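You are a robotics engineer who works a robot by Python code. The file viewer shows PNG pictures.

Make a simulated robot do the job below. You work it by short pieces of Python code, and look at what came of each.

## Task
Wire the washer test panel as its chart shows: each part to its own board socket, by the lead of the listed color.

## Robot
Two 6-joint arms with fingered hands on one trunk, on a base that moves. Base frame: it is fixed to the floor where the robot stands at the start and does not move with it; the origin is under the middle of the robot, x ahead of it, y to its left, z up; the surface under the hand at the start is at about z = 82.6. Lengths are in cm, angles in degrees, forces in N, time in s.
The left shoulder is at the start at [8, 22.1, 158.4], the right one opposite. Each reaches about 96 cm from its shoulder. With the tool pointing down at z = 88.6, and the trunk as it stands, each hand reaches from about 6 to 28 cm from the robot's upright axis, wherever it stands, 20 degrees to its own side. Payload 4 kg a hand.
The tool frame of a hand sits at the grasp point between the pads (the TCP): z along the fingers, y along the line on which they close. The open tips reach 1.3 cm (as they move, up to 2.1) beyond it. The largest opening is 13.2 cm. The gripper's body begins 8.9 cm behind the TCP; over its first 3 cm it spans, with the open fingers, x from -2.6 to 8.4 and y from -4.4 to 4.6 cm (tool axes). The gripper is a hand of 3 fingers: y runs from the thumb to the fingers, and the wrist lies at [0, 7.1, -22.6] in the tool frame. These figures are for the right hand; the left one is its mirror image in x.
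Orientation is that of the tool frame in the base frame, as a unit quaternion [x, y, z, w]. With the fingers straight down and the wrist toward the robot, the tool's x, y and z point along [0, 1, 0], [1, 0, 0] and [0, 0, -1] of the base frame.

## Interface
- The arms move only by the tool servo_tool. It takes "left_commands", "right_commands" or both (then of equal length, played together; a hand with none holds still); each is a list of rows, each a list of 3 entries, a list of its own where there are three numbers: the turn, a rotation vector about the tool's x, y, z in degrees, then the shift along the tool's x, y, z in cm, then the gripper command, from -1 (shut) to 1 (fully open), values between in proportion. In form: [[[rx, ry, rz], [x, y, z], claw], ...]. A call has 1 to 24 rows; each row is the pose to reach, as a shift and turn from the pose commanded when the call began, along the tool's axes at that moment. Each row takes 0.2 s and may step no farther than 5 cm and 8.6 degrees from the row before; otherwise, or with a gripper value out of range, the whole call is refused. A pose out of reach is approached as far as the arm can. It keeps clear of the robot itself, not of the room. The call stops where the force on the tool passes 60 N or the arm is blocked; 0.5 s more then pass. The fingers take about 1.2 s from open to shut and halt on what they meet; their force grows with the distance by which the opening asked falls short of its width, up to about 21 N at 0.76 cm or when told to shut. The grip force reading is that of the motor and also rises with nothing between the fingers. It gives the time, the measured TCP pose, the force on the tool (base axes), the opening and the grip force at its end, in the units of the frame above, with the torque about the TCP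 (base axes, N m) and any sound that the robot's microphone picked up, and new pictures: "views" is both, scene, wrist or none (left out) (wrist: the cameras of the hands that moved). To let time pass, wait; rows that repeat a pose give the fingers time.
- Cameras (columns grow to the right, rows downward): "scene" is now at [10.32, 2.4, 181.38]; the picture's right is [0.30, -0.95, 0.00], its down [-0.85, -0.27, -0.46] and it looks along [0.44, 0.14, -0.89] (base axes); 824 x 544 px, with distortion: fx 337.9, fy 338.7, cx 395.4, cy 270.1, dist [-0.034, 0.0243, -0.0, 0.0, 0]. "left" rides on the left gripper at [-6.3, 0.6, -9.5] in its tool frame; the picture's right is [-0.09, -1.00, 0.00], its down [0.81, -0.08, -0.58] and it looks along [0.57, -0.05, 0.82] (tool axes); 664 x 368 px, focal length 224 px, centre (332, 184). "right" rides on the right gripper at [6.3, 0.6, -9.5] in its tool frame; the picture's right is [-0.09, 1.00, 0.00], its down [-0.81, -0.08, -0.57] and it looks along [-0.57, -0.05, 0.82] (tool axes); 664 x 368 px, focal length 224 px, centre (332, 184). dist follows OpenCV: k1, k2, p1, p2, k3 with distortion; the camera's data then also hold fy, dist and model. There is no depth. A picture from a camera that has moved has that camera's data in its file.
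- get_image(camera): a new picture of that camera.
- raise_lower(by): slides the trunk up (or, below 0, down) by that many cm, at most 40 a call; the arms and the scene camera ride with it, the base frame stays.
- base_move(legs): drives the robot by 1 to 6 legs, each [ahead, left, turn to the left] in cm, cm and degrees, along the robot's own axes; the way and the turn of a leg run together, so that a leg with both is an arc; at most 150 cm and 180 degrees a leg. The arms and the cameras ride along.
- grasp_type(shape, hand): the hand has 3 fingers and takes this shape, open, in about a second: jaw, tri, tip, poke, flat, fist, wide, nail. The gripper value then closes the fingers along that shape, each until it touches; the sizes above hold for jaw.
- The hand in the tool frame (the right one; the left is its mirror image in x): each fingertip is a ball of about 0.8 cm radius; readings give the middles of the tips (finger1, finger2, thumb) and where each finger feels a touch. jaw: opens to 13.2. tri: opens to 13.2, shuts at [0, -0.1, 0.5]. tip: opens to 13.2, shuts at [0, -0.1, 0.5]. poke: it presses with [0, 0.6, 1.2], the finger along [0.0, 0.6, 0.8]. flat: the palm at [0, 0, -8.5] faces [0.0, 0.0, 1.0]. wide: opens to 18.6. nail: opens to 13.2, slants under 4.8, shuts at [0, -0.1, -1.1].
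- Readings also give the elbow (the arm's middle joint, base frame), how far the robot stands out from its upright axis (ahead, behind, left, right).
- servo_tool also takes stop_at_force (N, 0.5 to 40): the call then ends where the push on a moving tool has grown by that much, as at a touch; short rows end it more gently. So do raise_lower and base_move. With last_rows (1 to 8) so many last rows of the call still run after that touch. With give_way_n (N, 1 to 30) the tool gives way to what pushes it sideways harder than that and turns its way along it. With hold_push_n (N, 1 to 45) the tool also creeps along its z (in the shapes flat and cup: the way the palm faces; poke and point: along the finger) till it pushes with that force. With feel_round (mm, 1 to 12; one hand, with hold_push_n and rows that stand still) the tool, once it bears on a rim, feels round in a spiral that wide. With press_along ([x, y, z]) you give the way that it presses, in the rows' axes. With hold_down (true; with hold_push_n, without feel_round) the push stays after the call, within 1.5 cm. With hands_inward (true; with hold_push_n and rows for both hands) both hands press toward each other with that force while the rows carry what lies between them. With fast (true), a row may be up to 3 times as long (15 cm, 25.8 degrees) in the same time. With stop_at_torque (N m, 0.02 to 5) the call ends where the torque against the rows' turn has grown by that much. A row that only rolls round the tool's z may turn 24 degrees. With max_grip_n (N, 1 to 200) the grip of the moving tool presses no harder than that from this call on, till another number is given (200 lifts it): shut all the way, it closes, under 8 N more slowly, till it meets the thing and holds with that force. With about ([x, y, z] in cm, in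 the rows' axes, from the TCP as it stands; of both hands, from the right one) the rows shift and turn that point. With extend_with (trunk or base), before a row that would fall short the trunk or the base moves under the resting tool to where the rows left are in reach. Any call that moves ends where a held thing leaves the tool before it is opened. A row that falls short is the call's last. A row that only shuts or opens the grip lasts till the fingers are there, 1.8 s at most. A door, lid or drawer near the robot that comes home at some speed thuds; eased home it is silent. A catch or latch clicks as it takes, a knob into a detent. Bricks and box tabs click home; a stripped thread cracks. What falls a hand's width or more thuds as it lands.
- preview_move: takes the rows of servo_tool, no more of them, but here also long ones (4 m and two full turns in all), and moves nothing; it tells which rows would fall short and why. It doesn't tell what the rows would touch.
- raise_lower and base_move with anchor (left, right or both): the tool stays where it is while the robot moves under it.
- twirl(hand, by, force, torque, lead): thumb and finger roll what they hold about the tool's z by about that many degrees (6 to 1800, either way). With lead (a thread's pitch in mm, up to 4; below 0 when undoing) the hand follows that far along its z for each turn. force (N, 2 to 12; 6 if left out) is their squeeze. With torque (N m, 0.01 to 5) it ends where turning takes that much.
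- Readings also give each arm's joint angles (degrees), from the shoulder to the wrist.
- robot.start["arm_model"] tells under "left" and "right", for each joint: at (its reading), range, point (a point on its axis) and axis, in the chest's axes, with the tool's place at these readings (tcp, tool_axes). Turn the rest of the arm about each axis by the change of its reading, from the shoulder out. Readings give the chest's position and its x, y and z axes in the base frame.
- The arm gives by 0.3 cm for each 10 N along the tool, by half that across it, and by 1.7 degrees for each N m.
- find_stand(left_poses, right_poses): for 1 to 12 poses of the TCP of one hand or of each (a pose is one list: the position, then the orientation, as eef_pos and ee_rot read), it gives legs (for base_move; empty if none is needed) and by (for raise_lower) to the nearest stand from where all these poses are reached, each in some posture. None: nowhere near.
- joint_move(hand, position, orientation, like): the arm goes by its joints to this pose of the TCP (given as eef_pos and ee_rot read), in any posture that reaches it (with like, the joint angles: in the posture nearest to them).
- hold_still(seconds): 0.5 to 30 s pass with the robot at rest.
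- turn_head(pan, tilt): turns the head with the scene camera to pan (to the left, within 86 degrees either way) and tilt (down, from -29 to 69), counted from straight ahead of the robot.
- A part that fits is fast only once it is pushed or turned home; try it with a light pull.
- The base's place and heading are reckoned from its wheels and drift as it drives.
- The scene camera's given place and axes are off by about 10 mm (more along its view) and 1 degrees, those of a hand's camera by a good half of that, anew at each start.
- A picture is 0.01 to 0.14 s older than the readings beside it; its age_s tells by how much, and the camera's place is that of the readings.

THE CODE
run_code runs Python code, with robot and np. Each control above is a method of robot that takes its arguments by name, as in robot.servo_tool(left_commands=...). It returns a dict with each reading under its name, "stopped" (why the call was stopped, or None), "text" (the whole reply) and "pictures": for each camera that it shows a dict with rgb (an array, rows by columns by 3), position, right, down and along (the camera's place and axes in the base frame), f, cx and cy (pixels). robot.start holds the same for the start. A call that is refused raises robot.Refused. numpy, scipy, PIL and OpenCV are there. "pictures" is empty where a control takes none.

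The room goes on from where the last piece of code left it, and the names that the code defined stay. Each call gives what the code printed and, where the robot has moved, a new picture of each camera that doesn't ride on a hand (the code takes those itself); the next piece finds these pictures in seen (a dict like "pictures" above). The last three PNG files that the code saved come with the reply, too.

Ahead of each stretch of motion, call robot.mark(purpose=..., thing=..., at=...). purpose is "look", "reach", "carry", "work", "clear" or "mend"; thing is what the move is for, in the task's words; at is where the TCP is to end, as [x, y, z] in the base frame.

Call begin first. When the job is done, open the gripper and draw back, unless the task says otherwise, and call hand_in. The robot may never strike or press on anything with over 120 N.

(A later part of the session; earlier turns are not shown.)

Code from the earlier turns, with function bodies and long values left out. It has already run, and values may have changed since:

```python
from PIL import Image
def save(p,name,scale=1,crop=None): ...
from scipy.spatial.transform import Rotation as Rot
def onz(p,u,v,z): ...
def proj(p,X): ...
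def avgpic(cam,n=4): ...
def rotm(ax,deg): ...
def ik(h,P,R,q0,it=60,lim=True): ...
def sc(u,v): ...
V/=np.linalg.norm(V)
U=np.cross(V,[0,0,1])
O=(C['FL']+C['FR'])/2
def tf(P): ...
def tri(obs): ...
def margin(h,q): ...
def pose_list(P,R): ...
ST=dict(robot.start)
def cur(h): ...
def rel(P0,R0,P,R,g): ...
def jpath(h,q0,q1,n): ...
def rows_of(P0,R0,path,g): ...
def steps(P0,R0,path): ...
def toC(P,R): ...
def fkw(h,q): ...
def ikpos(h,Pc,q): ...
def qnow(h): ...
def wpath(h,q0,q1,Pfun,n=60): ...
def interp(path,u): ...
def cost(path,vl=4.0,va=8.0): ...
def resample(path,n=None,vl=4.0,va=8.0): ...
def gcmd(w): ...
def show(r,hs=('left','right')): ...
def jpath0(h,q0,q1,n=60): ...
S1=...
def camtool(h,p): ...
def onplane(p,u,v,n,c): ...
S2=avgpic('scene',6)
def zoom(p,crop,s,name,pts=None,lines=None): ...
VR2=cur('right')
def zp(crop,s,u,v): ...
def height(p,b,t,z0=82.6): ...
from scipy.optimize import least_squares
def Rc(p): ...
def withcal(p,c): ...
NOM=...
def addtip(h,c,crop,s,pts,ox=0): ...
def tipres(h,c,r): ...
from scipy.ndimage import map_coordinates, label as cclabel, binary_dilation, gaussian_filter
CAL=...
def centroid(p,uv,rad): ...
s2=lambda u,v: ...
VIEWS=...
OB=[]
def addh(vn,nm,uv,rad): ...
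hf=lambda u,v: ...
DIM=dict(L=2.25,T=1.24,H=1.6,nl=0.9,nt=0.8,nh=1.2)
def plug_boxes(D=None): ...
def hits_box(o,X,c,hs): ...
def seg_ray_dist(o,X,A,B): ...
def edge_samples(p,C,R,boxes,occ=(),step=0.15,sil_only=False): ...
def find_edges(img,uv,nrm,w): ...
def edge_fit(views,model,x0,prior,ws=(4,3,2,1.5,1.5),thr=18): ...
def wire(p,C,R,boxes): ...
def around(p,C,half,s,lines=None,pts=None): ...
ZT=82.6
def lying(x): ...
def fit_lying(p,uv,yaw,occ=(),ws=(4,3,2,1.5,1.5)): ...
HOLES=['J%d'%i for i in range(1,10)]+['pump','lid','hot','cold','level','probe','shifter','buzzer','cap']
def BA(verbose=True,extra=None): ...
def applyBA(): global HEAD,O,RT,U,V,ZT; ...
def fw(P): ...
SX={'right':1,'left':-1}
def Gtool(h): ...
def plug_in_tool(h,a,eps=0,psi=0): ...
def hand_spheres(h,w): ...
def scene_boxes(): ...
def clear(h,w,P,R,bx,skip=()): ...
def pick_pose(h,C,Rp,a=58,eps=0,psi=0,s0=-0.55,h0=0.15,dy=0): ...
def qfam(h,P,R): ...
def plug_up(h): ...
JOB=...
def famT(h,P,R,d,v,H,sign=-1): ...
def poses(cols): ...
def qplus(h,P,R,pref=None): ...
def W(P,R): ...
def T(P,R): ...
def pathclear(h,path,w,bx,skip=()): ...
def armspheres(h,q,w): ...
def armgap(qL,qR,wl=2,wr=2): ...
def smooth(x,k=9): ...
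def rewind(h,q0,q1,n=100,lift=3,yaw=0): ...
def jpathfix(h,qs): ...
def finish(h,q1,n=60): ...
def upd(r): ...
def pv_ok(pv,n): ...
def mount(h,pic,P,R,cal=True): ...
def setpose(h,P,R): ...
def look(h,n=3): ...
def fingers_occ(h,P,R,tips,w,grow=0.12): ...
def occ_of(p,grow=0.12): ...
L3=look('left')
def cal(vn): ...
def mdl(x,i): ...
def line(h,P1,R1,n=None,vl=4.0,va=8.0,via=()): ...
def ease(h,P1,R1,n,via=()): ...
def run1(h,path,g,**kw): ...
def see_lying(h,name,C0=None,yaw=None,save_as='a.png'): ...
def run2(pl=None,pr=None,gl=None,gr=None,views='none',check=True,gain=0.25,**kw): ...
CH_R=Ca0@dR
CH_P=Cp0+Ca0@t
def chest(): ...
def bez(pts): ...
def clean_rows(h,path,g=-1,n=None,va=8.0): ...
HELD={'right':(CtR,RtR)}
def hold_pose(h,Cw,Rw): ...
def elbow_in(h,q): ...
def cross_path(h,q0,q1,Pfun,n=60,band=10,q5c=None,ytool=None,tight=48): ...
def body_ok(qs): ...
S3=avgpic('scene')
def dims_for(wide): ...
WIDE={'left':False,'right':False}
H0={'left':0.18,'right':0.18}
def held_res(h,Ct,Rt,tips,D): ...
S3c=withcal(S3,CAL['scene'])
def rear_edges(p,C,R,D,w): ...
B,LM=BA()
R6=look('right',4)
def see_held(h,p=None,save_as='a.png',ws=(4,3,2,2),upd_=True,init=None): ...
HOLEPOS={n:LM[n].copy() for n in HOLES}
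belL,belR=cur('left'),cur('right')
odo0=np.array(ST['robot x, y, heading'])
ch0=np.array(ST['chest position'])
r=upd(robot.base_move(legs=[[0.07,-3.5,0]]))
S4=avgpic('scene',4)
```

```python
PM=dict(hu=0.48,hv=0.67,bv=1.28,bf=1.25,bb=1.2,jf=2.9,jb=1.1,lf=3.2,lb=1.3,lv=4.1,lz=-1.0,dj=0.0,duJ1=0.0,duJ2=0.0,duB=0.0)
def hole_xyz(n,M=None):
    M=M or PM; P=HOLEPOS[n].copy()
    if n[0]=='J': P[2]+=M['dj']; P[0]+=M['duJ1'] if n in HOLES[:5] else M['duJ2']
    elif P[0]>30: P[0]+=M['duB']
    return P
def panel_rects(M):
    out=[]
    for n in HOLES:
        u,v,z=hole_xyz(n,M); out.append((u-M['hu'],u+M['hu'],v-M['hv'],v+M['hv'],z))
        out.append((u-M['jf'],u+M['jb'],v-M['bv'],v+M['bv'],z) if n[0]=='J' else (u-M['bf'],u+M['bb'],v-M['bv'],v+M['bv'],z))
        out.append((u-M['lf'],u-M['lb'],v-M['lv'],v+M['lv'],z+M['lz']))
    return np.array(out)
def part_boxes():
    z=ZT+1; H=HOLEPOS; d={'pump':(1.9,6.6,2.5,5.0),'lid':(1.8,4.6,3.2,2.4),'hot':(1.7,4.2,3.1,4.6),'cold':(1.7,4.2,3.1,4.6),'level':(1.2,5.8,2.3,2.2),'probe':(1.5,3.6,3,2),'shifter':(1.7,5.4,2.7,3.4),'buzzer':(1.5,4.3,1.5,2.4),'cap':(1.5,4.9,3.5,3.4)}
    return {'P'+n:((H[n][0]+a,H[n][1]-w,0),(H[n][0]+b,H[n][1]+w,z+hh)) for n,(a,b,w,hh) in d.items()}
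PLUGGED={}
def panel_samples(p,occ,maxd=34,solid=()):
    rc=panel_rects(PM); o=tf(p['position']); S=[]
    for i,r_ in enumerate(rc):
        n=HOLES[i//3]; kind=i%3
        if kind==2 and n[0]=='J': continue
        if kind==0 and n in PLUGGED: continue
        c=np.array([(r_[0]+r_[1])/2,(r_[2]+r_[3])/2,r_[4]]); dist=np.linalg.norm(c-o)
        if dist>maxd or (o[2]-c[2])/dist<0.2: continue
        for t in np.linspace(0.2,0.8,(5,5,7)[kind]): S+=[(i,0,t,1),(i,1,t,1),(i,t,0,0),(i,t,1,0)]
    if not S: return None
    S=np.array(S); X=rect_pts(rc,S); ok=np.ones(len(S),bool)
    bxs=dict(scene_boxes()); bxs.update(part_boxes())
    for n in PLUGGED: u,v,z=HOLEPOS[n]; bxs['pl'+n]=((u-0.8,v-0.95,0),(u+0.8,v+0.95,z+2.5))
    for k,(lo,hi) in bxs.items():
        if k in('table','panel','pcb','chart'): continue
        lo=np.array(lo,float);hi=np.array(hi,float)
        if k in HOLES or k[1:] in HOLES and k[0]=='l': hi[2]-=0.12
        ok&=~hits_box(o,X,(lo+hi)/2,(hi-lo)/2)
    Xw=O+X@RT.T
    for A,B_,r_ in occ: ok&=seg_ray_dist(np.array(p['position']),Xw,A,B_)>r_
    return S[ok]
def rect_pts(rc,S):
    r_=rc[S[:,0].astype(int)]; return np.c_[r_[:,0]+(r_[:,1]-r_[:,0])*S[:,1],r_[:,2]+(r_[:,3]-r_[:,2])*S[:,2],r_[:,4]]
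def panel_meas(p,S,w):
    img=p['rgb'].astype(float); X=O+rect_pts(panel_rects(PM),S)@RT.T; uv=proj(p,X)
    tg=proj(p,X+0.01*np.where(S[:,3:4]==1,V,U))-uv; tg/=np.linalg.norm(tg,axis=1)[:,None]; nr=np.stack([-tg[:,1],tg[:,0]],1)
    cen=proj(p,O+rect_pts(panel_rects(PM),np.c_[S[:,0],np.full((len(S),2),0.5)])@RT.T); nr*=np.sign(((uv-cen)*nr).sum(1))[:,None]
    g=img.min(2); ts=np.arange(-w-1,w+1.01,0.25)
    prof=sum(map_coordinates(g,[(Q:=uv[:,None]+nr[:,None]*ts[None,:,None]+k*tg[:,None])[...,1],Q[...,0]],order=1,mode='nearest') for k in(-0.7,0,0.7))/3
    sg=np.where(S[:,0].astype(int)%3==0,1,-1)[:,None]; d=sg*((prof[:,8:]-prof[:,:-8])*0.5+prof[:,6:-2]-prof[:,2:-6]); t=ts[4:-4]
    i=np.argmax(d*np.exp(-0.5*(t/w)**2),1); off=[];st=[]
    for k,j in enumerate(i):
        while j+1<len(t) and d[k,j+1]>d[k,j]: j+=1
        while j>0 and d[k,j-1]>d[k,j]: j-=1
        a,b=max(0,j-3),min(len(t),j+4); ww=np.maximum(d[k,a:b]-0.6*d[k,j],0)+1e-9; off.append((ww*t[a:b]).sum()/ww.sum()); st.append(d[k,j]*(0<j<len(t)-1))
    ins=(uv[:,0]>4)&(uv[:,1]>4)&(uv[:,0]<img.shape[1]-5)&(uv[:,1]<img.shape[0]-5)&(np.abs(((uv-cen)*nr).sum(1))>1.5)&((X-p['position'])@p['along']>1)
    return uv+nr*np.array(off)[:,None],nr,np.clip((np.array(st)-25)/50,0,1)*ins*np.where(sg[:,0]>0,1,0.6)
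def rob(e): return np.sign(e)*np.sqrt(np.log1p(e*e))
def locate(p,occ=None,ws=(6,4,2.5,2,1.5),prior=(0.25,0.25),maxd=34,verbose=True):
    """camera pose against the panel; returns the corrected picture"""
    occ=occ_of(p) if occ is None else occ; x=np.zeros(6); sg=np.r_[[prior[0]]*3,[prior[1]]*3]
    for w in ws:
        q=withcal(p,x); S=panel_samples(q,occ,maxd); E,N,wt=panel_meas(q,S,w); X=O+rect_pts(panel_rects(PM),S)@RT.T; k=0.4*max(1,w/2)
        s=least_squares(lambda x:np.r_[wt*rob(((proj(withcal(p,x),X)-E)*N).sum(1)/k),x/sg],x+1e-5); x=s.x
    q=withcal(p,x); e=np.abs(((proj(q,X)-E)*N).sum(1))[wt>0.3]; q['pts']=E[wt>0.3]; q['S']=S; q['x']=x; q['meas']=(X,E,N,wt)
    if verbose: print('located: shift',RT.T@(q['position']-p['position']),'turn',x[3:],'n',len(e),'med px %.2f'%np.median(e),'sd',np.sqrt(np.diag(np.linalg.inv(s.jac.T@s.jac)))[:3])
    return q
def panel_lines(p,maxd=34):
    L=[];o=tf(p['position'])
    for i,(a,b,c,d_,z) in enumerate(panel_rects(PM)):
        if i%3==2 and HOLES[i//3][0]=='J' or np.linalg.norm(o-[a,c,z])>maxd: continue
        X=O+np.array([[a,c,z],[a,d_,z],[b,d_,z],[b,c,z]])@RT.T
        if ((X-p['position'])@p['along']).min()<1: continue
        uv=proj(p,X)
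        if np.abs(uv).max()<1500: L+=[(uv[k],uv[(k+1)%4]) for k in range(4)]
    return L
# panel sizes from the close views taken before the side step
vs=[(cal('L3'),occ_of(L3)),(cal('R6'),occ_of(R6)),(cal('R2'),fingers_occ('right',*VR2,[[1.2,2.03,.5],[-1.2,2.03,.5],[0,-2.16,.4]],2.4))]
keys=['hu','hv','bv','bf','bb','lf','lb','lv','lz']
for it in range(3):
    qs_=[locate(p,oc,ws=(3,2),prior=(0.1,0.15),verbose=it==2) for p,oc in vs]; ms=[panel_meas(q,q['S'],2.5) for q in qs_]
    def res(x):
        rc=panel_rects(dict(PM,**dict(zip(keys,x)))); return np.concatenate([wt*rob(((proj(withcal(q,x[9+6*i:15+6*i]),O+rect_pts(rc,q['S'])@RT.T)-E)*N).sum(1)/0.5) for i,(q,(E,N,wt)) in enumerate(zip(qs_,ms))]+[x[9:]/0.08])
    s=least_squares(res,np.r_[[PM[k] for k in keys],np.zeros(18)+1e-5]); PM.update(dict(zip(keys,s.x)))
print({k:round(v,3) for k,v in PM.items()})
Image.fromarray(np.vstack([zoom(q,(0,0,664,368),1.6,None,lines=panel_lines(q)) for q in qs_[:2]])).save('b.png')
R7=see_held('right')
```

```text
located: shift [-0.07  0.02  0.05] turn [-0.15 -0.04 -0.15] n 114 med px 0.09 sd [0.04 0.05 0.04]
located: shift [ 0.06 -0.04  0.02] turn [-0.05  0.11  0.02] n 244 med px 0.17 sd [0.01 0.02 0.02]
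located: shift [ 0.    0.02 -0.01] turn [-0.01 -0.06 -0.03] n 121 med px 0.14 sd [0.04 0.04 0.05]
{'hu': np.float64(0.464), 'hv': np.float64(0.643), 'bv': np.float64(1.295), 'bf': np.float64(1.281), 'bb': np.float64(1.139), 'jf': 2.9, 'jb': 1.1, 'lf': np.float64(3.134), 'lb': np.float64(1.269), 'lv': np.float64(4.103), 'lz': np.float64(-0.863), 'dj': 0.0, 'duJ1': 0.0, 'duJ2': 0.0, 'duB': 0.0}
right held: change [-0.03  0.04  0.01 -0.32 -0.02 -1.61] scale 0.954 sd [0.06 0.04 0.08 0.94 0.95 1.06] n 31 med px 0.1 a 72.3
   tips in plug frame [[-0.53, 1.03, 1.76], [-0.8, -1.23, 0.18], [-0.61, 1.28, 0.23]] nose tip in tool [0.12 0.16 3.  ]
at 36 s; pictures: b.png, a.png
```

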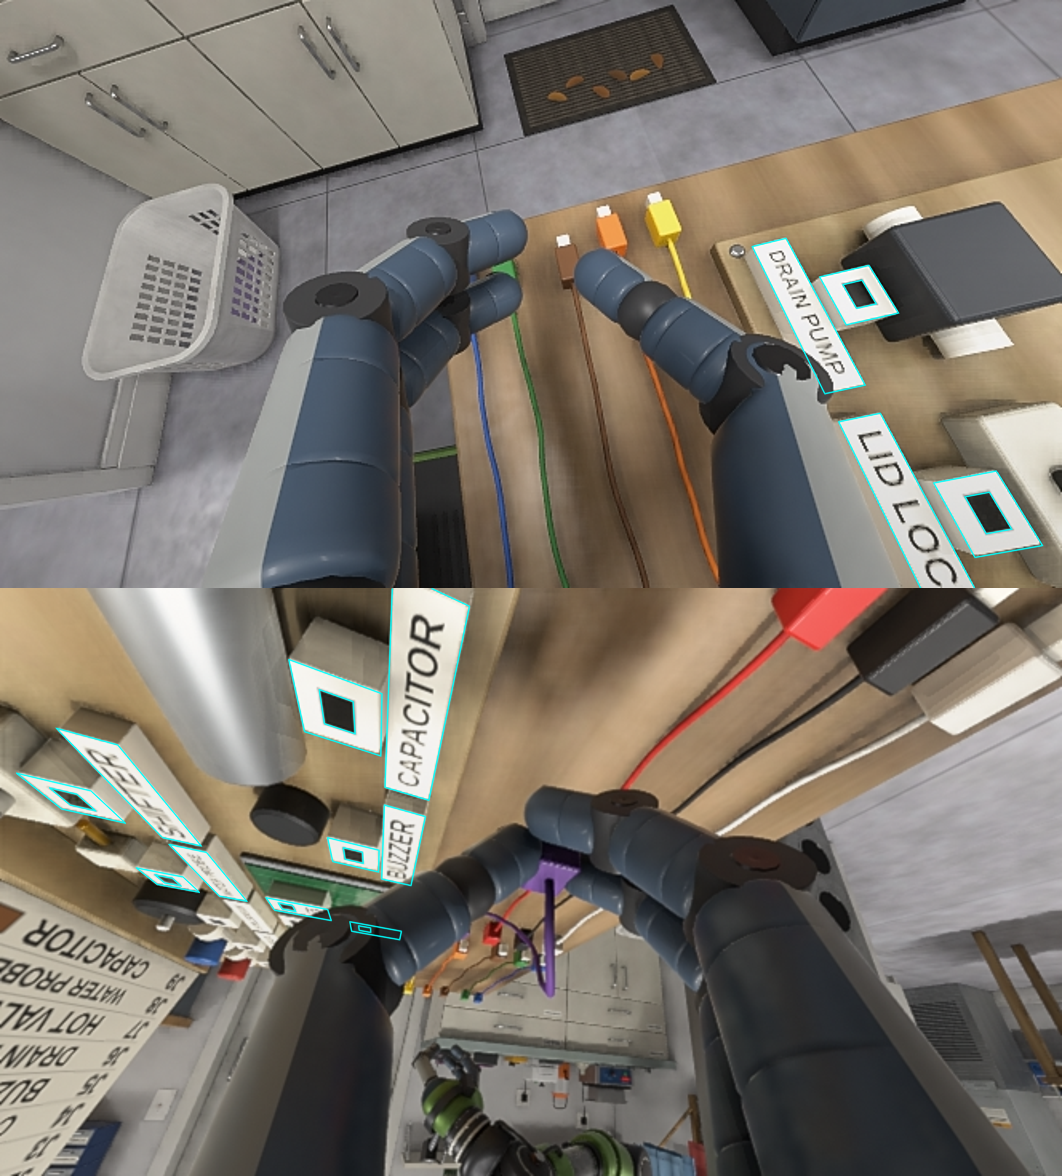

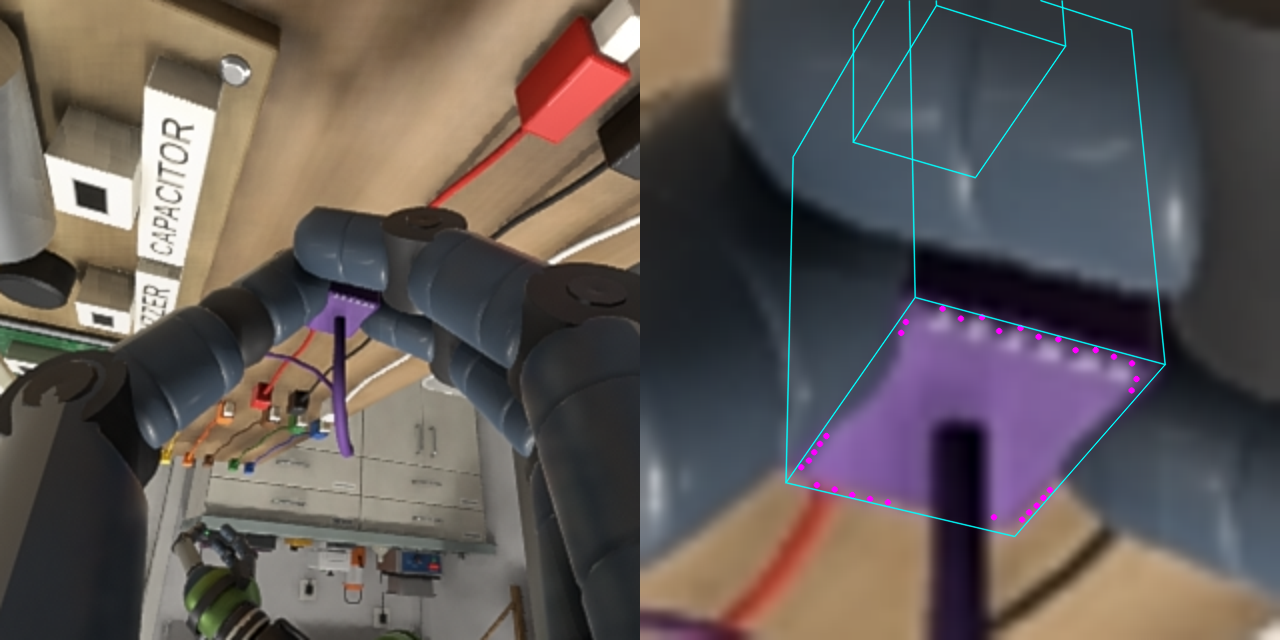

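```python
def settable(o,hd):
    global O,U,V,RT,HEAD
    HEAD=hd; RT=rotm([0,0,1],hd); U,V=RT[:,0].copy(),RT[:,1].copy(); O=np.array([o[0],o[1],0.])
def refit_table(ps):
    qs_=[locate(p,prior=(0.4,0.35)) for p in ps]
    A=np.array([q['position'] for q in qs_]); Bp=np.array([p['position'] for p in ps])
    ang=np.mean([Rot.from_matrix(Rc(p)@Rc(q).T).as_rotvec(degrees=True)[2] for p,q in zip(ps,qs_)])
    if len(ps)==2:
        a=A[0]-A[1]; b=Bp[0]-Bp[1]; ang2=np.degrees(np.arctan2(a[0]*b[1]-a[1]*b[0],a[:2]@b[:2])); print(ang,ang2); ang=(ang+ang2)/2
    Rz=rotm([0,0,1],ang); o=Rz@(O-A.mean(0))+Bp.mean(0); settable(o,HEAD+ang); print('table',O,HEAD)
L4=look('left'); refit_table([L4,R7])
def refit_chest():
    global CH_P,CH_R
    Cp,Ca=chest(); ang=np.mean([Rot.from_matrix(cur(h)[1]@fkw(h,np.array(ST[h+'_joint angles']))[1].T).as_rotvec(degrees=True)[2] for h in('left','right')])
    CH_R=rotm([0,0,1],ang)@CH_R
    dlt=np.mean([cur(h)[0]-fkw(h,np.array(ST[h+'_joint angles']))[0] for h in('left','right')],0); CH_P=CH_P+dlt*[1,1,0]; print('chest',ang,dlt,tf(chest()[0]))
refit_chest()
def scene_loc(p):
    """scene picture tied to the open socket holes"""
    q=withcal(p,CAL['scene']); obs=[]
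    for n in HOLES:
        if n in PLUGGED: continue
        uv=proj(q,fw(hole_xyz(n)))[0]; c=centroid(q,uv,5)
        if c is not None and np.linalg.norm(c-uv)<3: obs.append((fw(hole_xyz(n)),c))
    if len(obs)<2: return q
    X=np.array([o[0] for o in obs]); E=np.array([o[1] for o in obs])
    s=least_squares(lambda x:np.r_[rob((proj(withcal(q,x),X)-E).ravel()/0.2),x/0.2],np.zeros(6)+1e-5); return withcal(q,s.x)
S4c=scene_loc(S4); D=dims_for(1); X=onz(S4c,*zp((370,200),5,202,448),ZT+0.7)
x,info=edge_fit([(S4c,())],lambda x,i:(np.array([x[0],x[1],ZT+D['H']/2]),rotm([0,0,1],x[2]),plug_boxes(D)),[X[0],X[1],HEAD+75],np.array([.5,.5,8]),(2,1.5,1.5)); print(tf([x[0],x[1],0]),x[2]-HEAD,info['med'])
CL=np.array([x[0],x[1],ZT+D['H']/2]); RpL=rotm([0,0,1],x[2])
def all_boxes(skip=()):
    b=scene_boxes(); b.update(part_boxes())
    for n in LYING:
        if n in skip: continue
        u,v,z=LM[n]; b[n]=((u-.66,v-1.15,0),(u+.66,v+1.15,ZT+1.65))
    for n in PLUGGED: u,v,z=HOLEPOS[n]; b['pl'+n]=((u-0.66,v-0.83,0),(u+0.66,v+0.83,z+2.3))
    return b
LYING=[c+e for c in JOB for e in'LR' if c!='purple']
bx=all_boxes()
for a,eps,psi in[(56,0,0),(54,3,0),(52,3,-5),(56,3,0)]:
    P,R=pick_pose('left',CL,RpL,a,eps,psi,s0=-0.5,h0=0.25); q=qplus('left',P,R,'B'); S=hand_spheres('left',1.1)
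    print(a,eps,psi,'tips',(P+S[[0,18,36],:3]@R.T)[:,2]-ZT,clear('left',1.9,*T(P,R),bx)[:3],None if q is None else (q.round(0),round(armgap(q,qnow('right')),1)))
# the insertion with the pinch across the wide way
n_=np.array([0,0,-1.]); up_=np.array([-1.,0,0]); Rins=np.stack([n_,np.cross(up_,n_),up_],1)
P,R=pick_pose('left',hole_xyz('J1')+[0,0,1.15],Rins,70,s0=-0.6); print(qplus('left',*W(P,R),'B'),clear('left',0.8,P,R,bx)[:3])
```

```text
located: shift [-0.23  0.09  0.14] turn [-0.21 -0.02 -0.15] n 122 med px 0.08 sd [0.09 0.11 0.08]
located: shift [-0.03  0.04  0.16] turn [ 0.08 -0.02  0.03] n 174 med px 0.18 sd [0.02 0.04 0.04]
-0.07043110730805256 -0.16991664689557898
table [49.08 13.    0.  ] -15.092551220712075
chest 0.012929725323432782 [-0.81 -3.37  0.02] [-25.    -0.16 145.99]
[14.33 -6.4   0.  ] 76.03186982546501 0.13131659440069265
56 0 0 tips [0.93 2.74 0.86] [('table', (-0.08, 36)), ('panel', (0.29, 46)), ('pcb', (0.48, 45))] (array([-63.,  21.,   0.,  53., 130.,  79.,  19.]), np.float64(5.5))
54 3 0 tips [0.85 2.66 0.95] [('table', (0.03, 36)), ('panel', (0.57, 44)), ('pcb', (0.62, 45))] (array([-63.,  18.,   0.,  57., 128.,  78.,  21.]), np.float64(5.6))
52 3 -5 tips [0.85 2.61 0.95] [('table', (0.04, 36)), ('pcb', (0.34, 46)), ('panel', (0.42, 44))] (array([-62.,  20.,   0.,  56., 130.,  80.,  24.]), np.float64(5.7))
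56 3 0 tips [0.85 2.71 0.95] [('table', (0.03, 36)), ('panel', (0.49, 45)), ('pcb', (0.58, 45))] (array([-64.,  20.,   0.,  54., 127.,  79.,  22.]), np.float64(5.5))
[-29.63   0.85   0.    94.12 129.77  84.57 102.62] [('J1', (0.16, 18)), ('J2', (1.37, 0)), ('J6', (1.42, 20))]
at 36 s; pictures: none, as the robot has not moved
```

```python
def curve(h,P1,R1,ctrl=(),n=60,rs=None):
    P0,R0=cur(h); f=bez([P0,*ctrl,P1]); rv=Rot.from_matrix(R0.T@R1).as_rotvec(); rs=rs or (lambda s:s)
    return [(f(s),R0@Rot.from_rotvec(rv*rs(s)).as_matrix()) for s in np.linspace(0,1,n+1)]
def soft(path,vl=3.6,va=7.5,n=None,end=0.45):
    """rows that start and end slower"""
    c=cost(path,vl,va); n=n or min(24,int(np.ceil(c[-1]*1.15))+1); t=np.linspace(0,1,n+1)[1:]
    k=np.clip((1.1*n/max(c[-1],1e-6)-1)/0.571,0,end); s=(1-k)*t+k*(0.5-0.5*np.cos(np.pi*t))
    return [interp(path,np.interp(x*c[-1],c,np.arange(len(path)))) for x in s]
GPL=dict(a=55,eps=3,psi=0,s0=-0.45,h0=0.25)
Pg,Rg=pick_pose('left',CL,RpL,**GPL); Ppre=Pg+np.array([0,0,2.2])-0.6*RpL[:,0]
path=curve('left',Ppre,Rg,[Ppre+[0,0,7.5]+2*V]); print(min(c[1] for c in pathclear('left',path,2.0,bx)))
robot.mark(purpose='reach',thing='purple lead',at=list(Pg))
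r=run1('left',soft(path),gcmd(2.05)); show(r,['left'])
def see_lying(h,C0,yaw,wide=False,save_as='a.png',ws=(7,5,3,2,1.5,1.5)):
    p=look(h); D=dims_for(wide); mdl=lambda x,i=0:(np.array([x[0],x[1],ZT+D['H']/2]),rotm([0,0,1],x[2]),plug_boxes(D))
    x,info=edge_fit([(p,occ_of(p,0.05))],mdl,[C0[0],C0[1],yaw],np.array([0.5,0.5,8]),ws); C,R,bb=mdl(x)
    print('plug at',tf(C),'moved',RT.T@(C-C0),'yaw',round(x[2]-HEAD,1),'fit',round(info['med'],2),info['n'])
    if save_as: Image.fromarray(np.hstack([zoom(p,(172,24,492,344),2,None),around(p,C,40,8,wire(p,C,R,bb))])).save(save_as)
    return p,C,R
L5,CL,RpL=see_lying('left',CL,x[2],True)
```

```text
(1.79, 0)
t 40.1 stopped None
left TCP(table) [14.23 -7.52 86.08] F [-0.1, 0.5, 0.2] w 1.9 gf 0.0 q [-64.0, 17.8, 0.0, 61.1, 128.4, 81.9, 17.9] tips [[-1.22, 1.79, 0.53], [1.21, 1.84, 0.46], [0.05, -1.92, 0.45]]
   right_touch : [None, [-0.96, 0.95, 0.4], [-0.21, -0.29, 0.22]]
   left joints allow a turn about the tool's z of : [50.0, -50.0]
plug at [14.39 -6.64 82.87] moved [ 0.06 -0.25  0.  ] yaw 77.7 fit 0.25 121
at 40 s; pictures: scene, a.png
```

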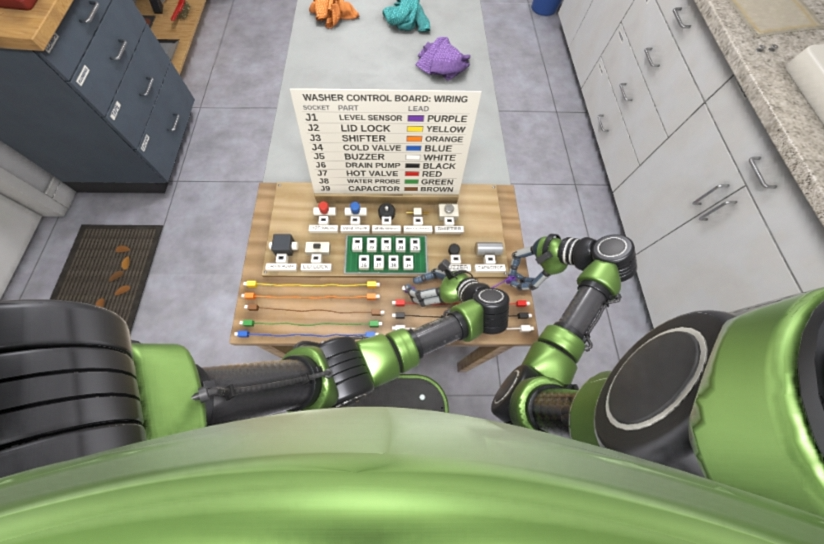

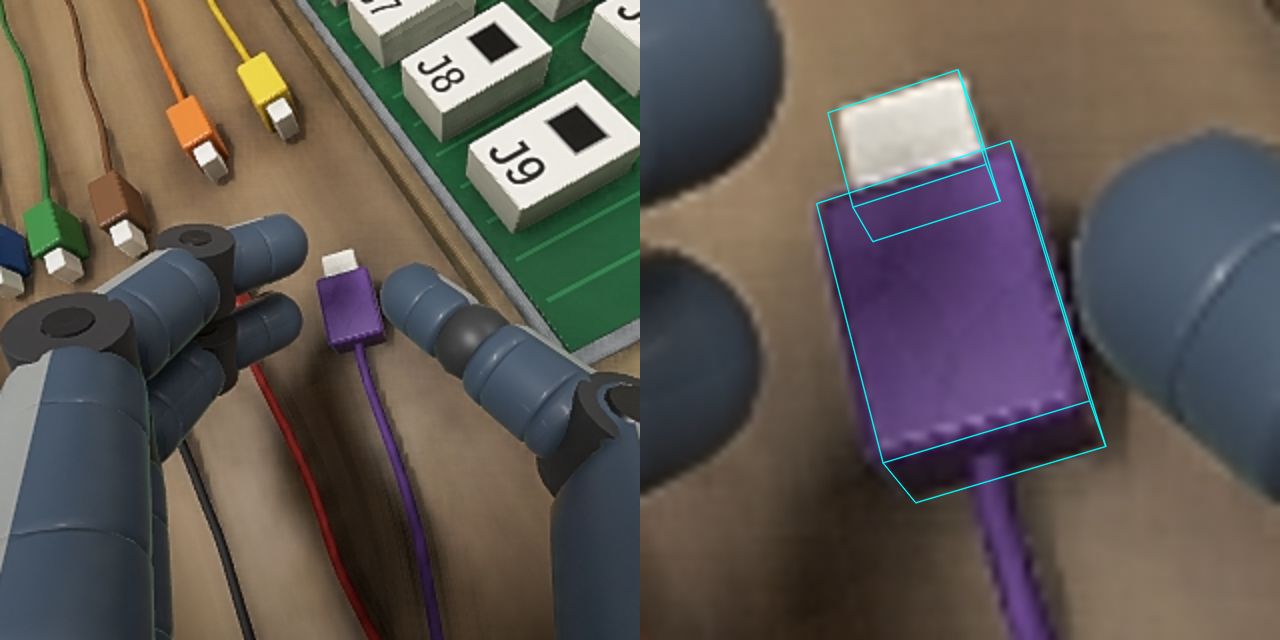

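```python
DIM.update(T=1.3,H=1.63,nt=0.76,nh=1.1)
def adopt(q,gain=1.0):
    """take the camera's place against the panel as the hand's believed pose"""
    h=q['hand']; c=withcal(NOM[h],CAL[h]); R=Rc(q)@Rc(c).T; P=q['position']-R@c['position']; P0,R0=cur(h)
    setpose(h,P0+gain*(P-P0),Rot.from_matrix([R0,R]).mean([1-gain+1e-9,gain]).as_matrix()); ST['_fused_'+h]=ST['t']; q['tcp']=cur(h); return q
def fit_pm(ps,keys,prior=0.1):
    for it in range(2):
        qs_=[locate(p,ws=(4,3,2),verbose=False) for p in ps]; ms=[panel_meas(q,q['S'],3) for q in qs_]; n=len(keys); x0=np.array([PM[k] for k in keys])
        def res(x):
            rc=panel_rects(dict(PM,**dict(zip(keys,x)))); return np.concatenate([wt*rob(((proj(withcal(q,x[n+6*i:n+6+6*i]),O+rect_pts(rc,q['S'])@RT.T)-E)*N).sum(1)/0.6) for i,(q,(E,N,wt)) in enumerate(zip(qs_,ms))]+[x[n:]/0.15,(x[:n]-x0)/prior])
        s=least_squares(res,np.r_[x0,np.zeros(6*len(ps))+1e-5]); PM.update(dict(zip(keys,s.x)))
    print({k:round(PM[k],3) for k in keys})
fit_pm([L5],['jf','jb'],0.3)
q=locate(L5); adopt(q); zoom(q,(300,0,664,200),3.5,'b.png',lines=panel_lines(q))
L5,CL,RpL=see_lying('left',CL,HEAD+77.7,True,save_as=None)
def descend_close(h,C,Rp,GP,w,wide=False):
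    Pg,Rg=pick_pose(h,C,Rp,**GP); S=hand_spheres(h,w); S2_=hand_spheres(h,1.0 if wide else 0.75)
    low=min((Pg+S[[0,36],:3]@Rg.T)[:,2].min(),(Pg+S2_[[0,36],:3]@Rg.T)[:,2].min())-0.8-ZT
    if low<0.04: Pg=Pg+[0,0,0.04-low]
    print('lowest tip over table',round(low,2),clear(h,w,*T(Pg,Rg),bx)[:3])
    P0=cur(h)[0]; top=Pg+[0,0,1.0]
    path=resample([cur(h),(top,Rg)],2)+[(Pg+[0,0,z],Rg) for z in(0.6,0.3,0.12,0)]
    r=run1(h,path,gcmd(w),stop_at_force=3); print('down:',r['stopped'],r[h+'_contact_force'],r.get(h+'_touch'))
    return Pg,Rg
Pg,Rg=descend_close('left',CL,RpL,GPL,2.05,True)
L6,CL,RpL=see_lying('left',CL,HEAD+77.7,True)
P,R=cur('left'); print('tips in plug frame',(P+L6['tips']@R.T-CL)@RpL)
```

```text
{'jf': np.float64(2.938), 'jb': np.float64(1.122)}
located: shift [0.04 0.11 0.15] turn [-0.03 -0.    0.1 ] n 188 med px 0.19 sd [0.02 0.03 0.02]
plug at [14.42 -6.46 82.86] moved [ 0.03  0.18 -0.02] yaw 76.4 fit 0.17 116
lowest tip over table -0.01 [('table', (0.04, 36)), ('panel', (0.43, 44)), ('pcb', (0.46, 45))]
down: None [0.4, 0.4, 2.6] [None, None, [0.43, -1.95, 1.38]]
plug at [14.34 -6.46 82.86] moved [-0.08 -0.    0.  ] yaw 76.2 fit 0.24 103
tips in plug frame [[ 0.93  0.87  2.16]
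 [-0.38  1.84  0.36]
 [-0.59 -1.95  0.22]]
at 42 s; pictures: scene, b.png, a.png
```

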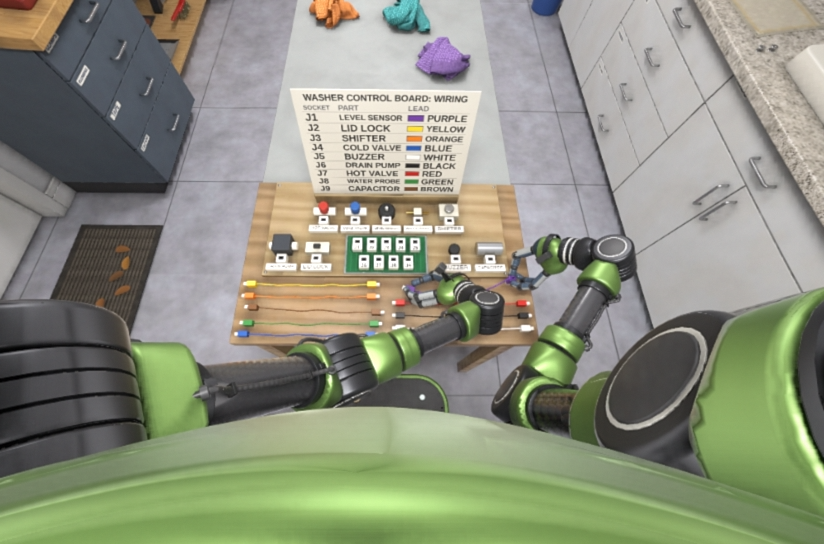

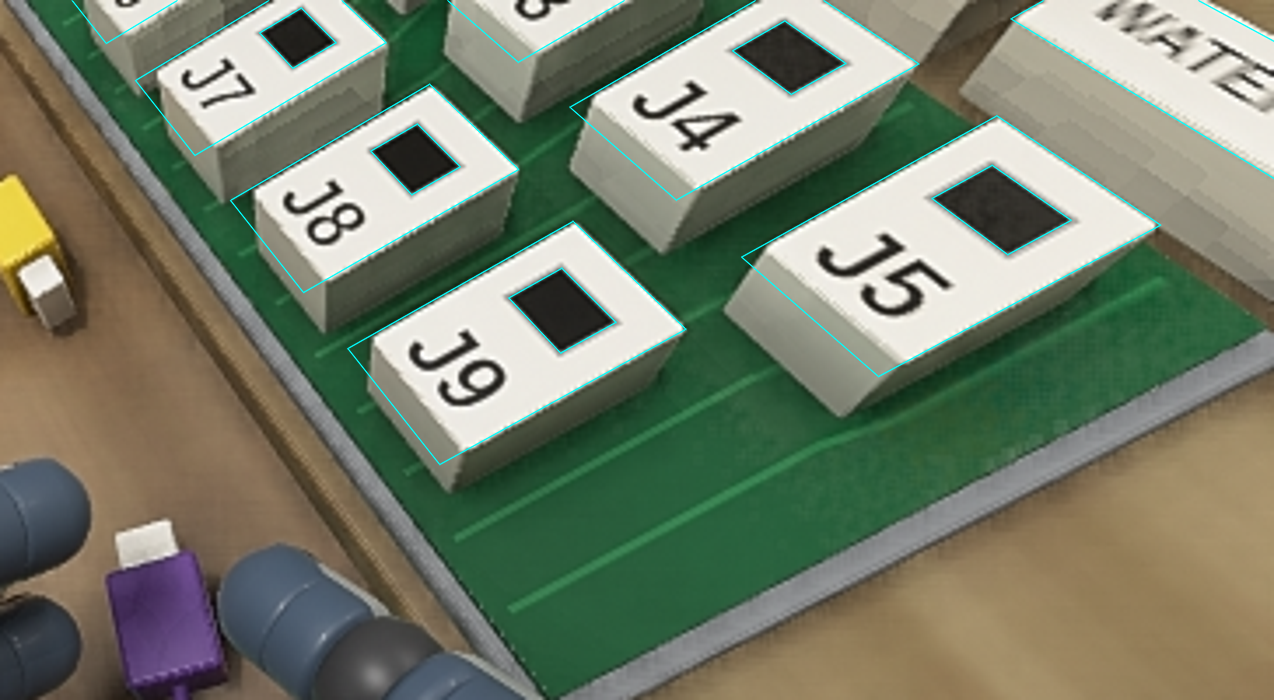

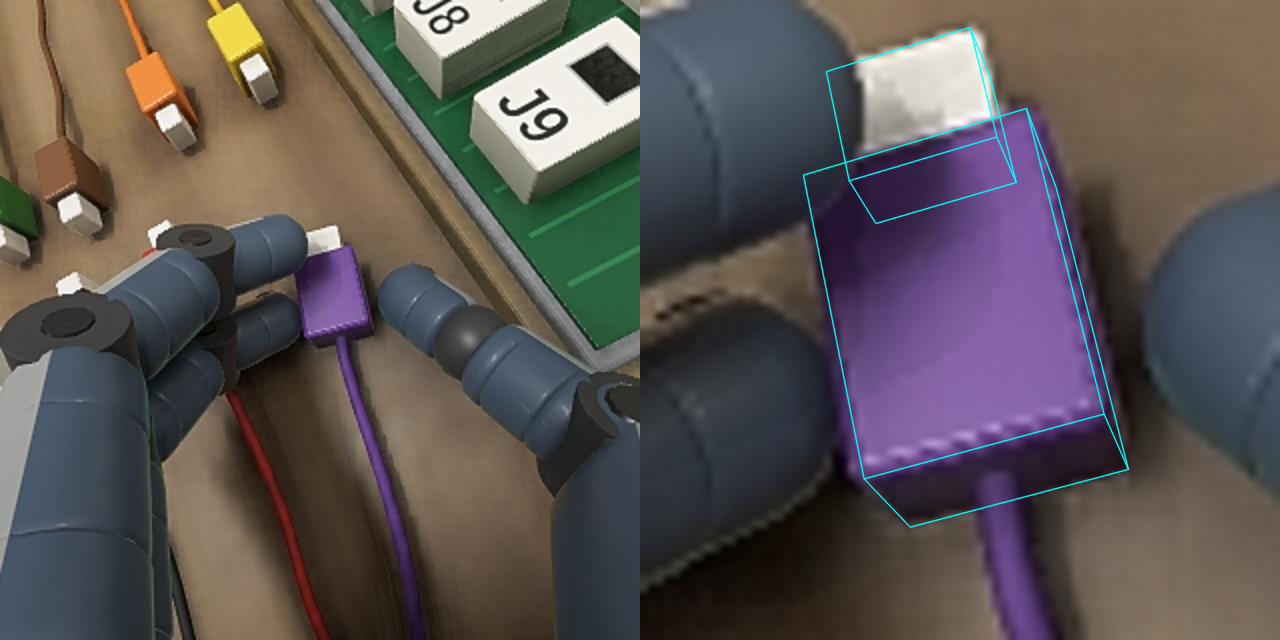

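```python
PM['jf']=2.66; fit_pm([L5],['jf','jb'],0.2)
P,R=cur('left'); C_t,R_t=R.T@(CL-P),R.T@RpL
r=run1('left',[(P,R)]*2,[gcmd(1.5),-1]); show(r,['left'])
WIDE['left']=True; H0['left']=0.22; HELD['left']=(C_t,R_t)
p=look('left'); D=dims_for(True); P,R=p['tcp']
Image.fromarray(np.hstack([zoom(p,(172,24,492,344),2,None),around(p,CL,40,8,wire(p,P+R@C_t,R@R_t,plug_boxes(D)))])).save('b.png')
see_held('left',p,upd_=False)
```

```text
{'jf': np.float64(2.554), 'jb': np.float64(1.122)}
t 43.4 stopped None
left TCP(table) [14.52 -7.09 83.82] F [-0.3, -0.4, -1.1] w 1.21 gf 21.1 q [-63.5, 19.3, 0.0, 54.5, 127.5, 78.6, 22.1] tips [[-1.13, 0.07, -0.03], [1.19, 1.69, 0.45], [0.03, -1.04, 0.22]]
   left_mean force : [0.2, -0.09, 0.51]
   left_touch : [None, [0.91, 1.22, 0.5], [0.18, -0.49, 0.18]]
   right_mean force : [-0.12, 0.0, -0.03]
   right_touch : [None, [-0.9, 0.78, 0.47], [-0.21, -0.51, 0.28]]
   left joints allow a turn about the tool's z of : [50.0, -40.0]
left held: change [-0.04  0.1   0.2  -7.03 -0.7  -3.74] scale 0.977 sd [0.03 0.03 0.1  2.17 1.76 1.23] n 18 med px 0.19 a 54.3
   tips in plug frame [[0.13, -0.97, 1.59], [-0.47, 1.54, 0.33], [-0.51, -1.43, 0.17]] nose tip in tool [-0.66  0.64  2.55]
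at 43 s; pictures: scene, b.png, a.png
```

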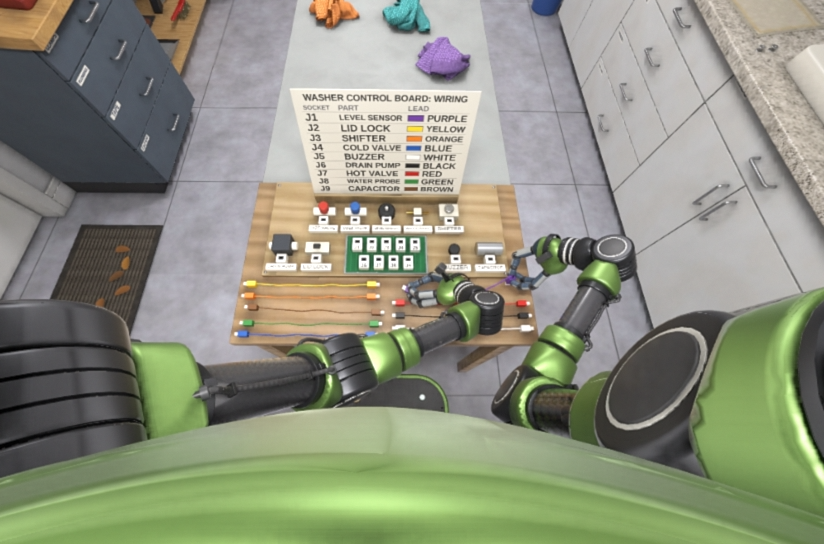

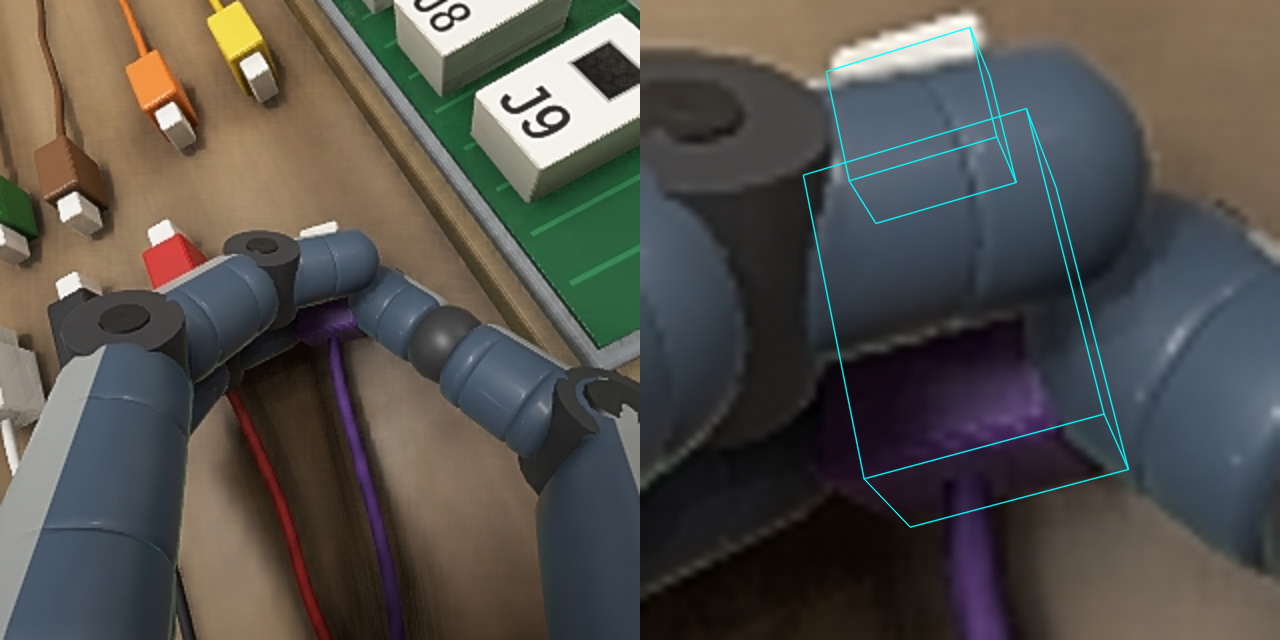

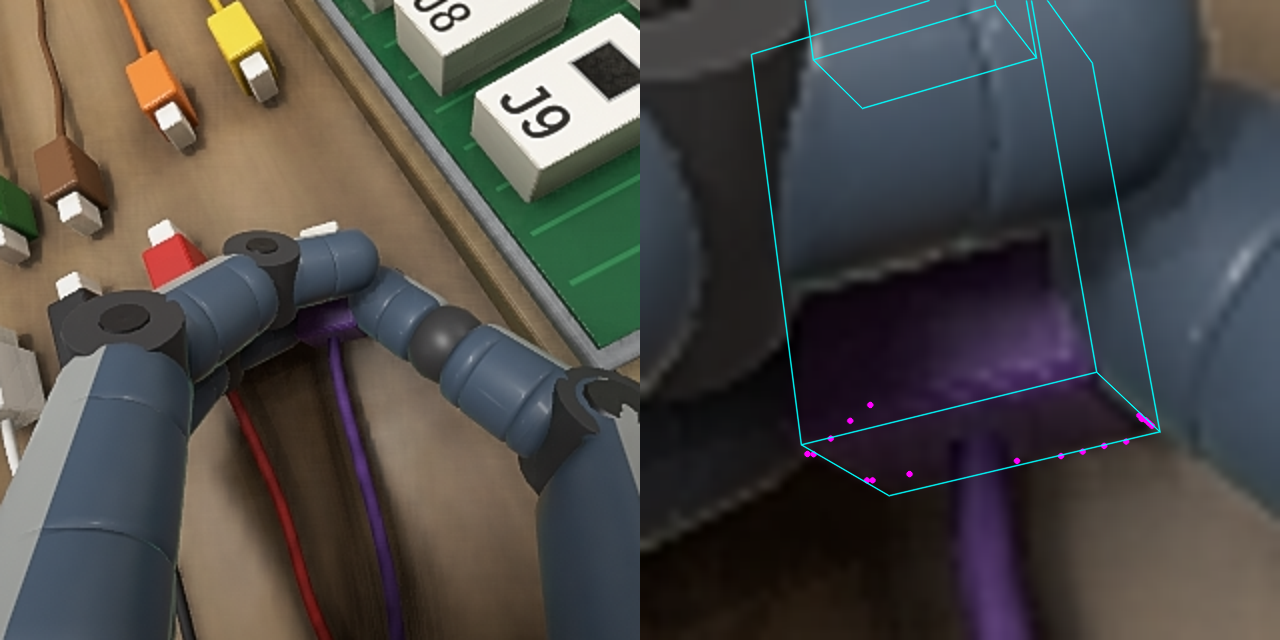

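```python
see_held('left',p,save_as=None)
def plug_stand(h,wide=False):
    if not wide: return RT@plug_up(h)
    n_=np.array([0,0,-1.]); up_=np.array([-1.,0,0]); return RT@np.stack([n_,np.cross(up_,n_),up_],1)
NOSE=DIM['L']/2+DIM['nl']
def over(h,n,gap,d=(0,0)):
    """hand pose with the nose tip 'gap' above the rim of socket n"""
    return hold_pose(h,fw(hole_xyz(n)+[d[0],d[1],gap+NOSE]),plug_stand(h,WIDE[h]))
def track(h,path,q=None):
    q=qnow(h) if q is None else q; out=[]
    for P,R in path: q,e=ik(h,*toC(P,R),q,lim=False); out.append(q.copy())
    return np.array(out)
def both_rows(pl,pr,n=None,vl=3.6,va=7.5,end=0.45):
    m=max(len(pl),len(pr)); at=lambda p,s:interp(p,s*(len(p)-1)); ss=np.linspace(0,1,81)
    c=np.r_[0,np.cumsum(np.maximum(np.diff(cost([at(pl,s) for s in ss],vl,va)),np.diff(cost([at(pr,s) for s in ss],vl,va))))]
    n=n or int(np.ceil(c[-1]*1.12))+1
    if n>24 and c[-1]<25: n=24
    t=np.linspace(0,1,n+1)[1:]; k=np.clip((1.1*n/c[-1]-1)/0.571,0,end); t=(1-k)*t+k*(0.5-0.5*np.cos(np.pi*t)); s_=np.interp(t*c[-1],c,ss)
    return [at(pl,s) for s in s_],[at(pr,s) for s in s_]
def report(pl,pr,wl=0.8,wr=0.8,skip=()):
    ql,qr=track('left',pl),track('right',pr)
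    print('rows',len(pl),'arm gap %.1f'%min(armgap(a,b,wl,wr) for a,b in zip(ql,qr)),'margins',round(min(margin('left',q) for q in ql)),round(min(margin('right',q) for q in qr)),'body',round(body_ok(ql)),round(body_ok(qr)))
    print(' clear L',min(pathclear('left',pl,wl,bx,skip),key=lambda c:c[1]),'R',min(pathclear('right',pr,wr,bx,skip),key=lambda c:c[1]),'TCP span max %.1f'%max(np.linalg.norm(a[0]-b[0]) for a,b in zip(pl,pr)),'end q',ql[-1].round(0),qr[-1].round(0))
    return ql,qr
PL1,RL1=over('left','J1',10.5,(-1.5,1.5)); PR1,RR1=over('right','level',1.6)
PL0,PR0=cur('left')[0],cur('right')[0]
pl=curve('left',PL1,RL1,[PL0+[0,0,9]+1*V,PL1+[0,0,-2]-6*U],rs=lambda s:np.clip((s-0.08)/0.92,0,1))
pr=curve('right',PR1,RR1,[PR0+[0,0,3]+3*U+3*V,PR1+[0,0,5]-3*U-12*V])
rl,rr=both_rows(pl,pr); ql,qr=report(rl,rr)
print([round(np.linalg.norm(a[0]-b[0])) for a,b in zip(rl,rr)],[round(armgap(a,b,.8,.8)) for a,b in zip(ql,qr)])
print([round(tf(P+R@(HELD['right'][0]+HELD['right'][1][:,0]*NOSE))[2],1) for P,R in rr])
```

```text
left held: change [-0.04  0.1   0.2  -7.03 -0.7  -3.74] scale 0.977 sd [0.03 0.03 0.1  2.17 1.76 1.23] n 18 med px 0.19 a 54.3
   tips in plug frame [[0.13, -0.97, 1.59], [-0.47, 1.54, 0.33], [-0.51, -1.43, 0.17]] nose tip in tool [-0.66  0.64  2.55]
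rows 21 arm gap 4.1 margins 28 6 body 90 25
 clear L ('redL', (1.52, 1)) R ('chart', (0.11, 54)) TCP span max 25.8 end q [-30. -10.   0. 118. 127.  80. 102.] [-15.  20.   0.  74.  28. -59. 166.]
[26, 25, 25, 25, 25, 24, 24, 24, 24, 23, 23, 22, 22, 21, 21, 20, 19, 18, 18, 17, 17] [5, 4, 4, 4, 5, 5, 6, 7, 8, 9, 10, 11, 11, 12, 12, 12, 12, 12, 11, 11, 10]
[np.float64(86.9), np.float64(87.3), np.float64(87.6), np.float64(88.0), np.float64(88.3), np.float64(88.6), np.float64(89.0), np.float64(89.3), np.float64(89.5), np.float64(89.7), np.float64(89.8), np.float64(89.9), np.float64(89.8), np.float64(89.7), np.float64(89.4), np.float64(89.1), np.float64(88.8), np.float64(88.4), np.float64(88.0), np.float64(87.5), np.float64(87.1)]
at 43 s; pictures: none, as the robot has not moved
```

```python
def st1(p):
    q=withcal(p,CAL['scene']); R1_=rotm([0,0,1],B['st1'][2]); o=np.array([B['st1'][0],B['st1'][1],B['st1'][3]]); q['position']=R1_.T@(q['position']-o)
    for k in('right','down','along'): q[k]=R1_.T@q[k]
    return q
def st2(p):
    q=withcal(p,CAL['scene']); R1_=rotm([0,0,1],B['st2'][2]); o=np.array([B['st2'][0],B['st2'][1],0]); q['position']=R1_.T@(q['position']-o)
    for k in('right','down','along'): q[k]=R1_.T@q[k]
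    return q
a,b=st1(S1),st2(S2)
print('top L',tri([(a,*sc(552,31)),(b,308.5,89.5)])); print('bottom L',tri([(a,*sc(483,362)),(b,*s2(393,222))])); print('foot',onz(b,*s2(640,254),ZT+1))
for nm,u1,u2 in[('hot cap',(486,405),(423,262)),('cold cap',(571,449),(534,262)),('nozzle',(658,499),(644,268)),('knob',(845,598),(863,270)),('pump top',(317,443),(281,393))]: print(nm,tri([(a,*sc(*u1)),(b,*s2(*u2))])[0])
def held_spheres(h):
    Ct,Rt=HELD[h]; return np.array([np.r_[Ct+Rt[:,0]*s,r_] for s,r_ in((-0.3,0.95),(0.4,0.95),(1.45,0.65))])
def held_clear(h,path,bx):
    S=held_spheres(h); out=[]
    for P,R in path:
        X=np.array([tf(x) for x in P+S[:,:3]@R.T]); best=(9,'')
        for n,(lo,hi) in bx.items():
            dd=np.maximum(np.array(lo)-X,X-np.array(hi)); dist=(np.linalg.norm(np.maximum(dd,0),axis=1)+np.minimum(dd.max(1),0)-S[:,3]).min()
            best=min(best,(round(float(dist),1),n))
        out.append(best)
    return out
pr=curve('right',PR1,RR1,[PR0+[0,0,5]+3*U+3*V,PR1+[0,0,6.5]-3*U-9*V])
rl,rr=both_rows(pl,pr); ql,qr=report(rl,rr,skip=('chart',)); print(held_clear('right',rr,bx)); print(min(held_clear('left',rl[1:],bx)))
print(robot.preview_move(left_commands=rows_of(*cur('left'),rl,-1),right_commands=rows_of(*cur('right'),rr,-1))['text'][:200])
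```

```text
top L (array([ 47.41,  20.25, 117.31]), [np.float64(0.2171417682114758), np.float64(0.21714176821149264)])
bottom L (array([41.53, 20.57, 88.17]), [np.float64(0.18684130947851008), np.float64(0.18684130947851676)])
foot [41.8   0.29 83.21]
hot cap [38.19 18.04 87.27]
cold cap [37.91  9.   87.7 ]
nozzle [37.64  0.07 87.4 ]
knob [ 37.84 -17.9   87.02]
pump top [26.18 28.19 87.2 ]
rows 21 arm gap 4.2 margins 28 6 body 90 25
 clear L ('redL', (1.52, 1)) R ('level', (2.89, 18)) TCP span max 25.8 end q [-30. -10.   0. 118. 127.  80. 102.] [-15.  20.   0.  74.  28. -59. 166.]
[(4.1, 'lcap'), (4.2, 'lcap'), (4.3, 'lcap'), (4.5, 'cap'), (4.4, 'cap'), (4.6, 'cap'), (4.7, 'Pcap'), (4.9, 'Pcap'), (5.2, 'Pbuzzer'), (5.4, 'Pbuzzer'), (5.7, 'Pbuzzer'), (6.5, 'Pbuzzer'), (5.8, 'J5'), (5.2, 'J5'), (5.2, 'J5'), (4.8, 'probe'), (4.6, 'level'), (3.5, 'level'), (2.7, 'level'), (2.1, 'level'), (1.6, 'level')]
(2.6, 'table')
every row is in reach
left fingertips at the last pose, as now bent (base frame): [[75.2, 16.7, 97.9], [75.9, 13.9, 98.5], [76.7, 16.8, 98.6]]
right fingertips at the last pose, as now bent (base fram
at 43 s; pictures: scene
```

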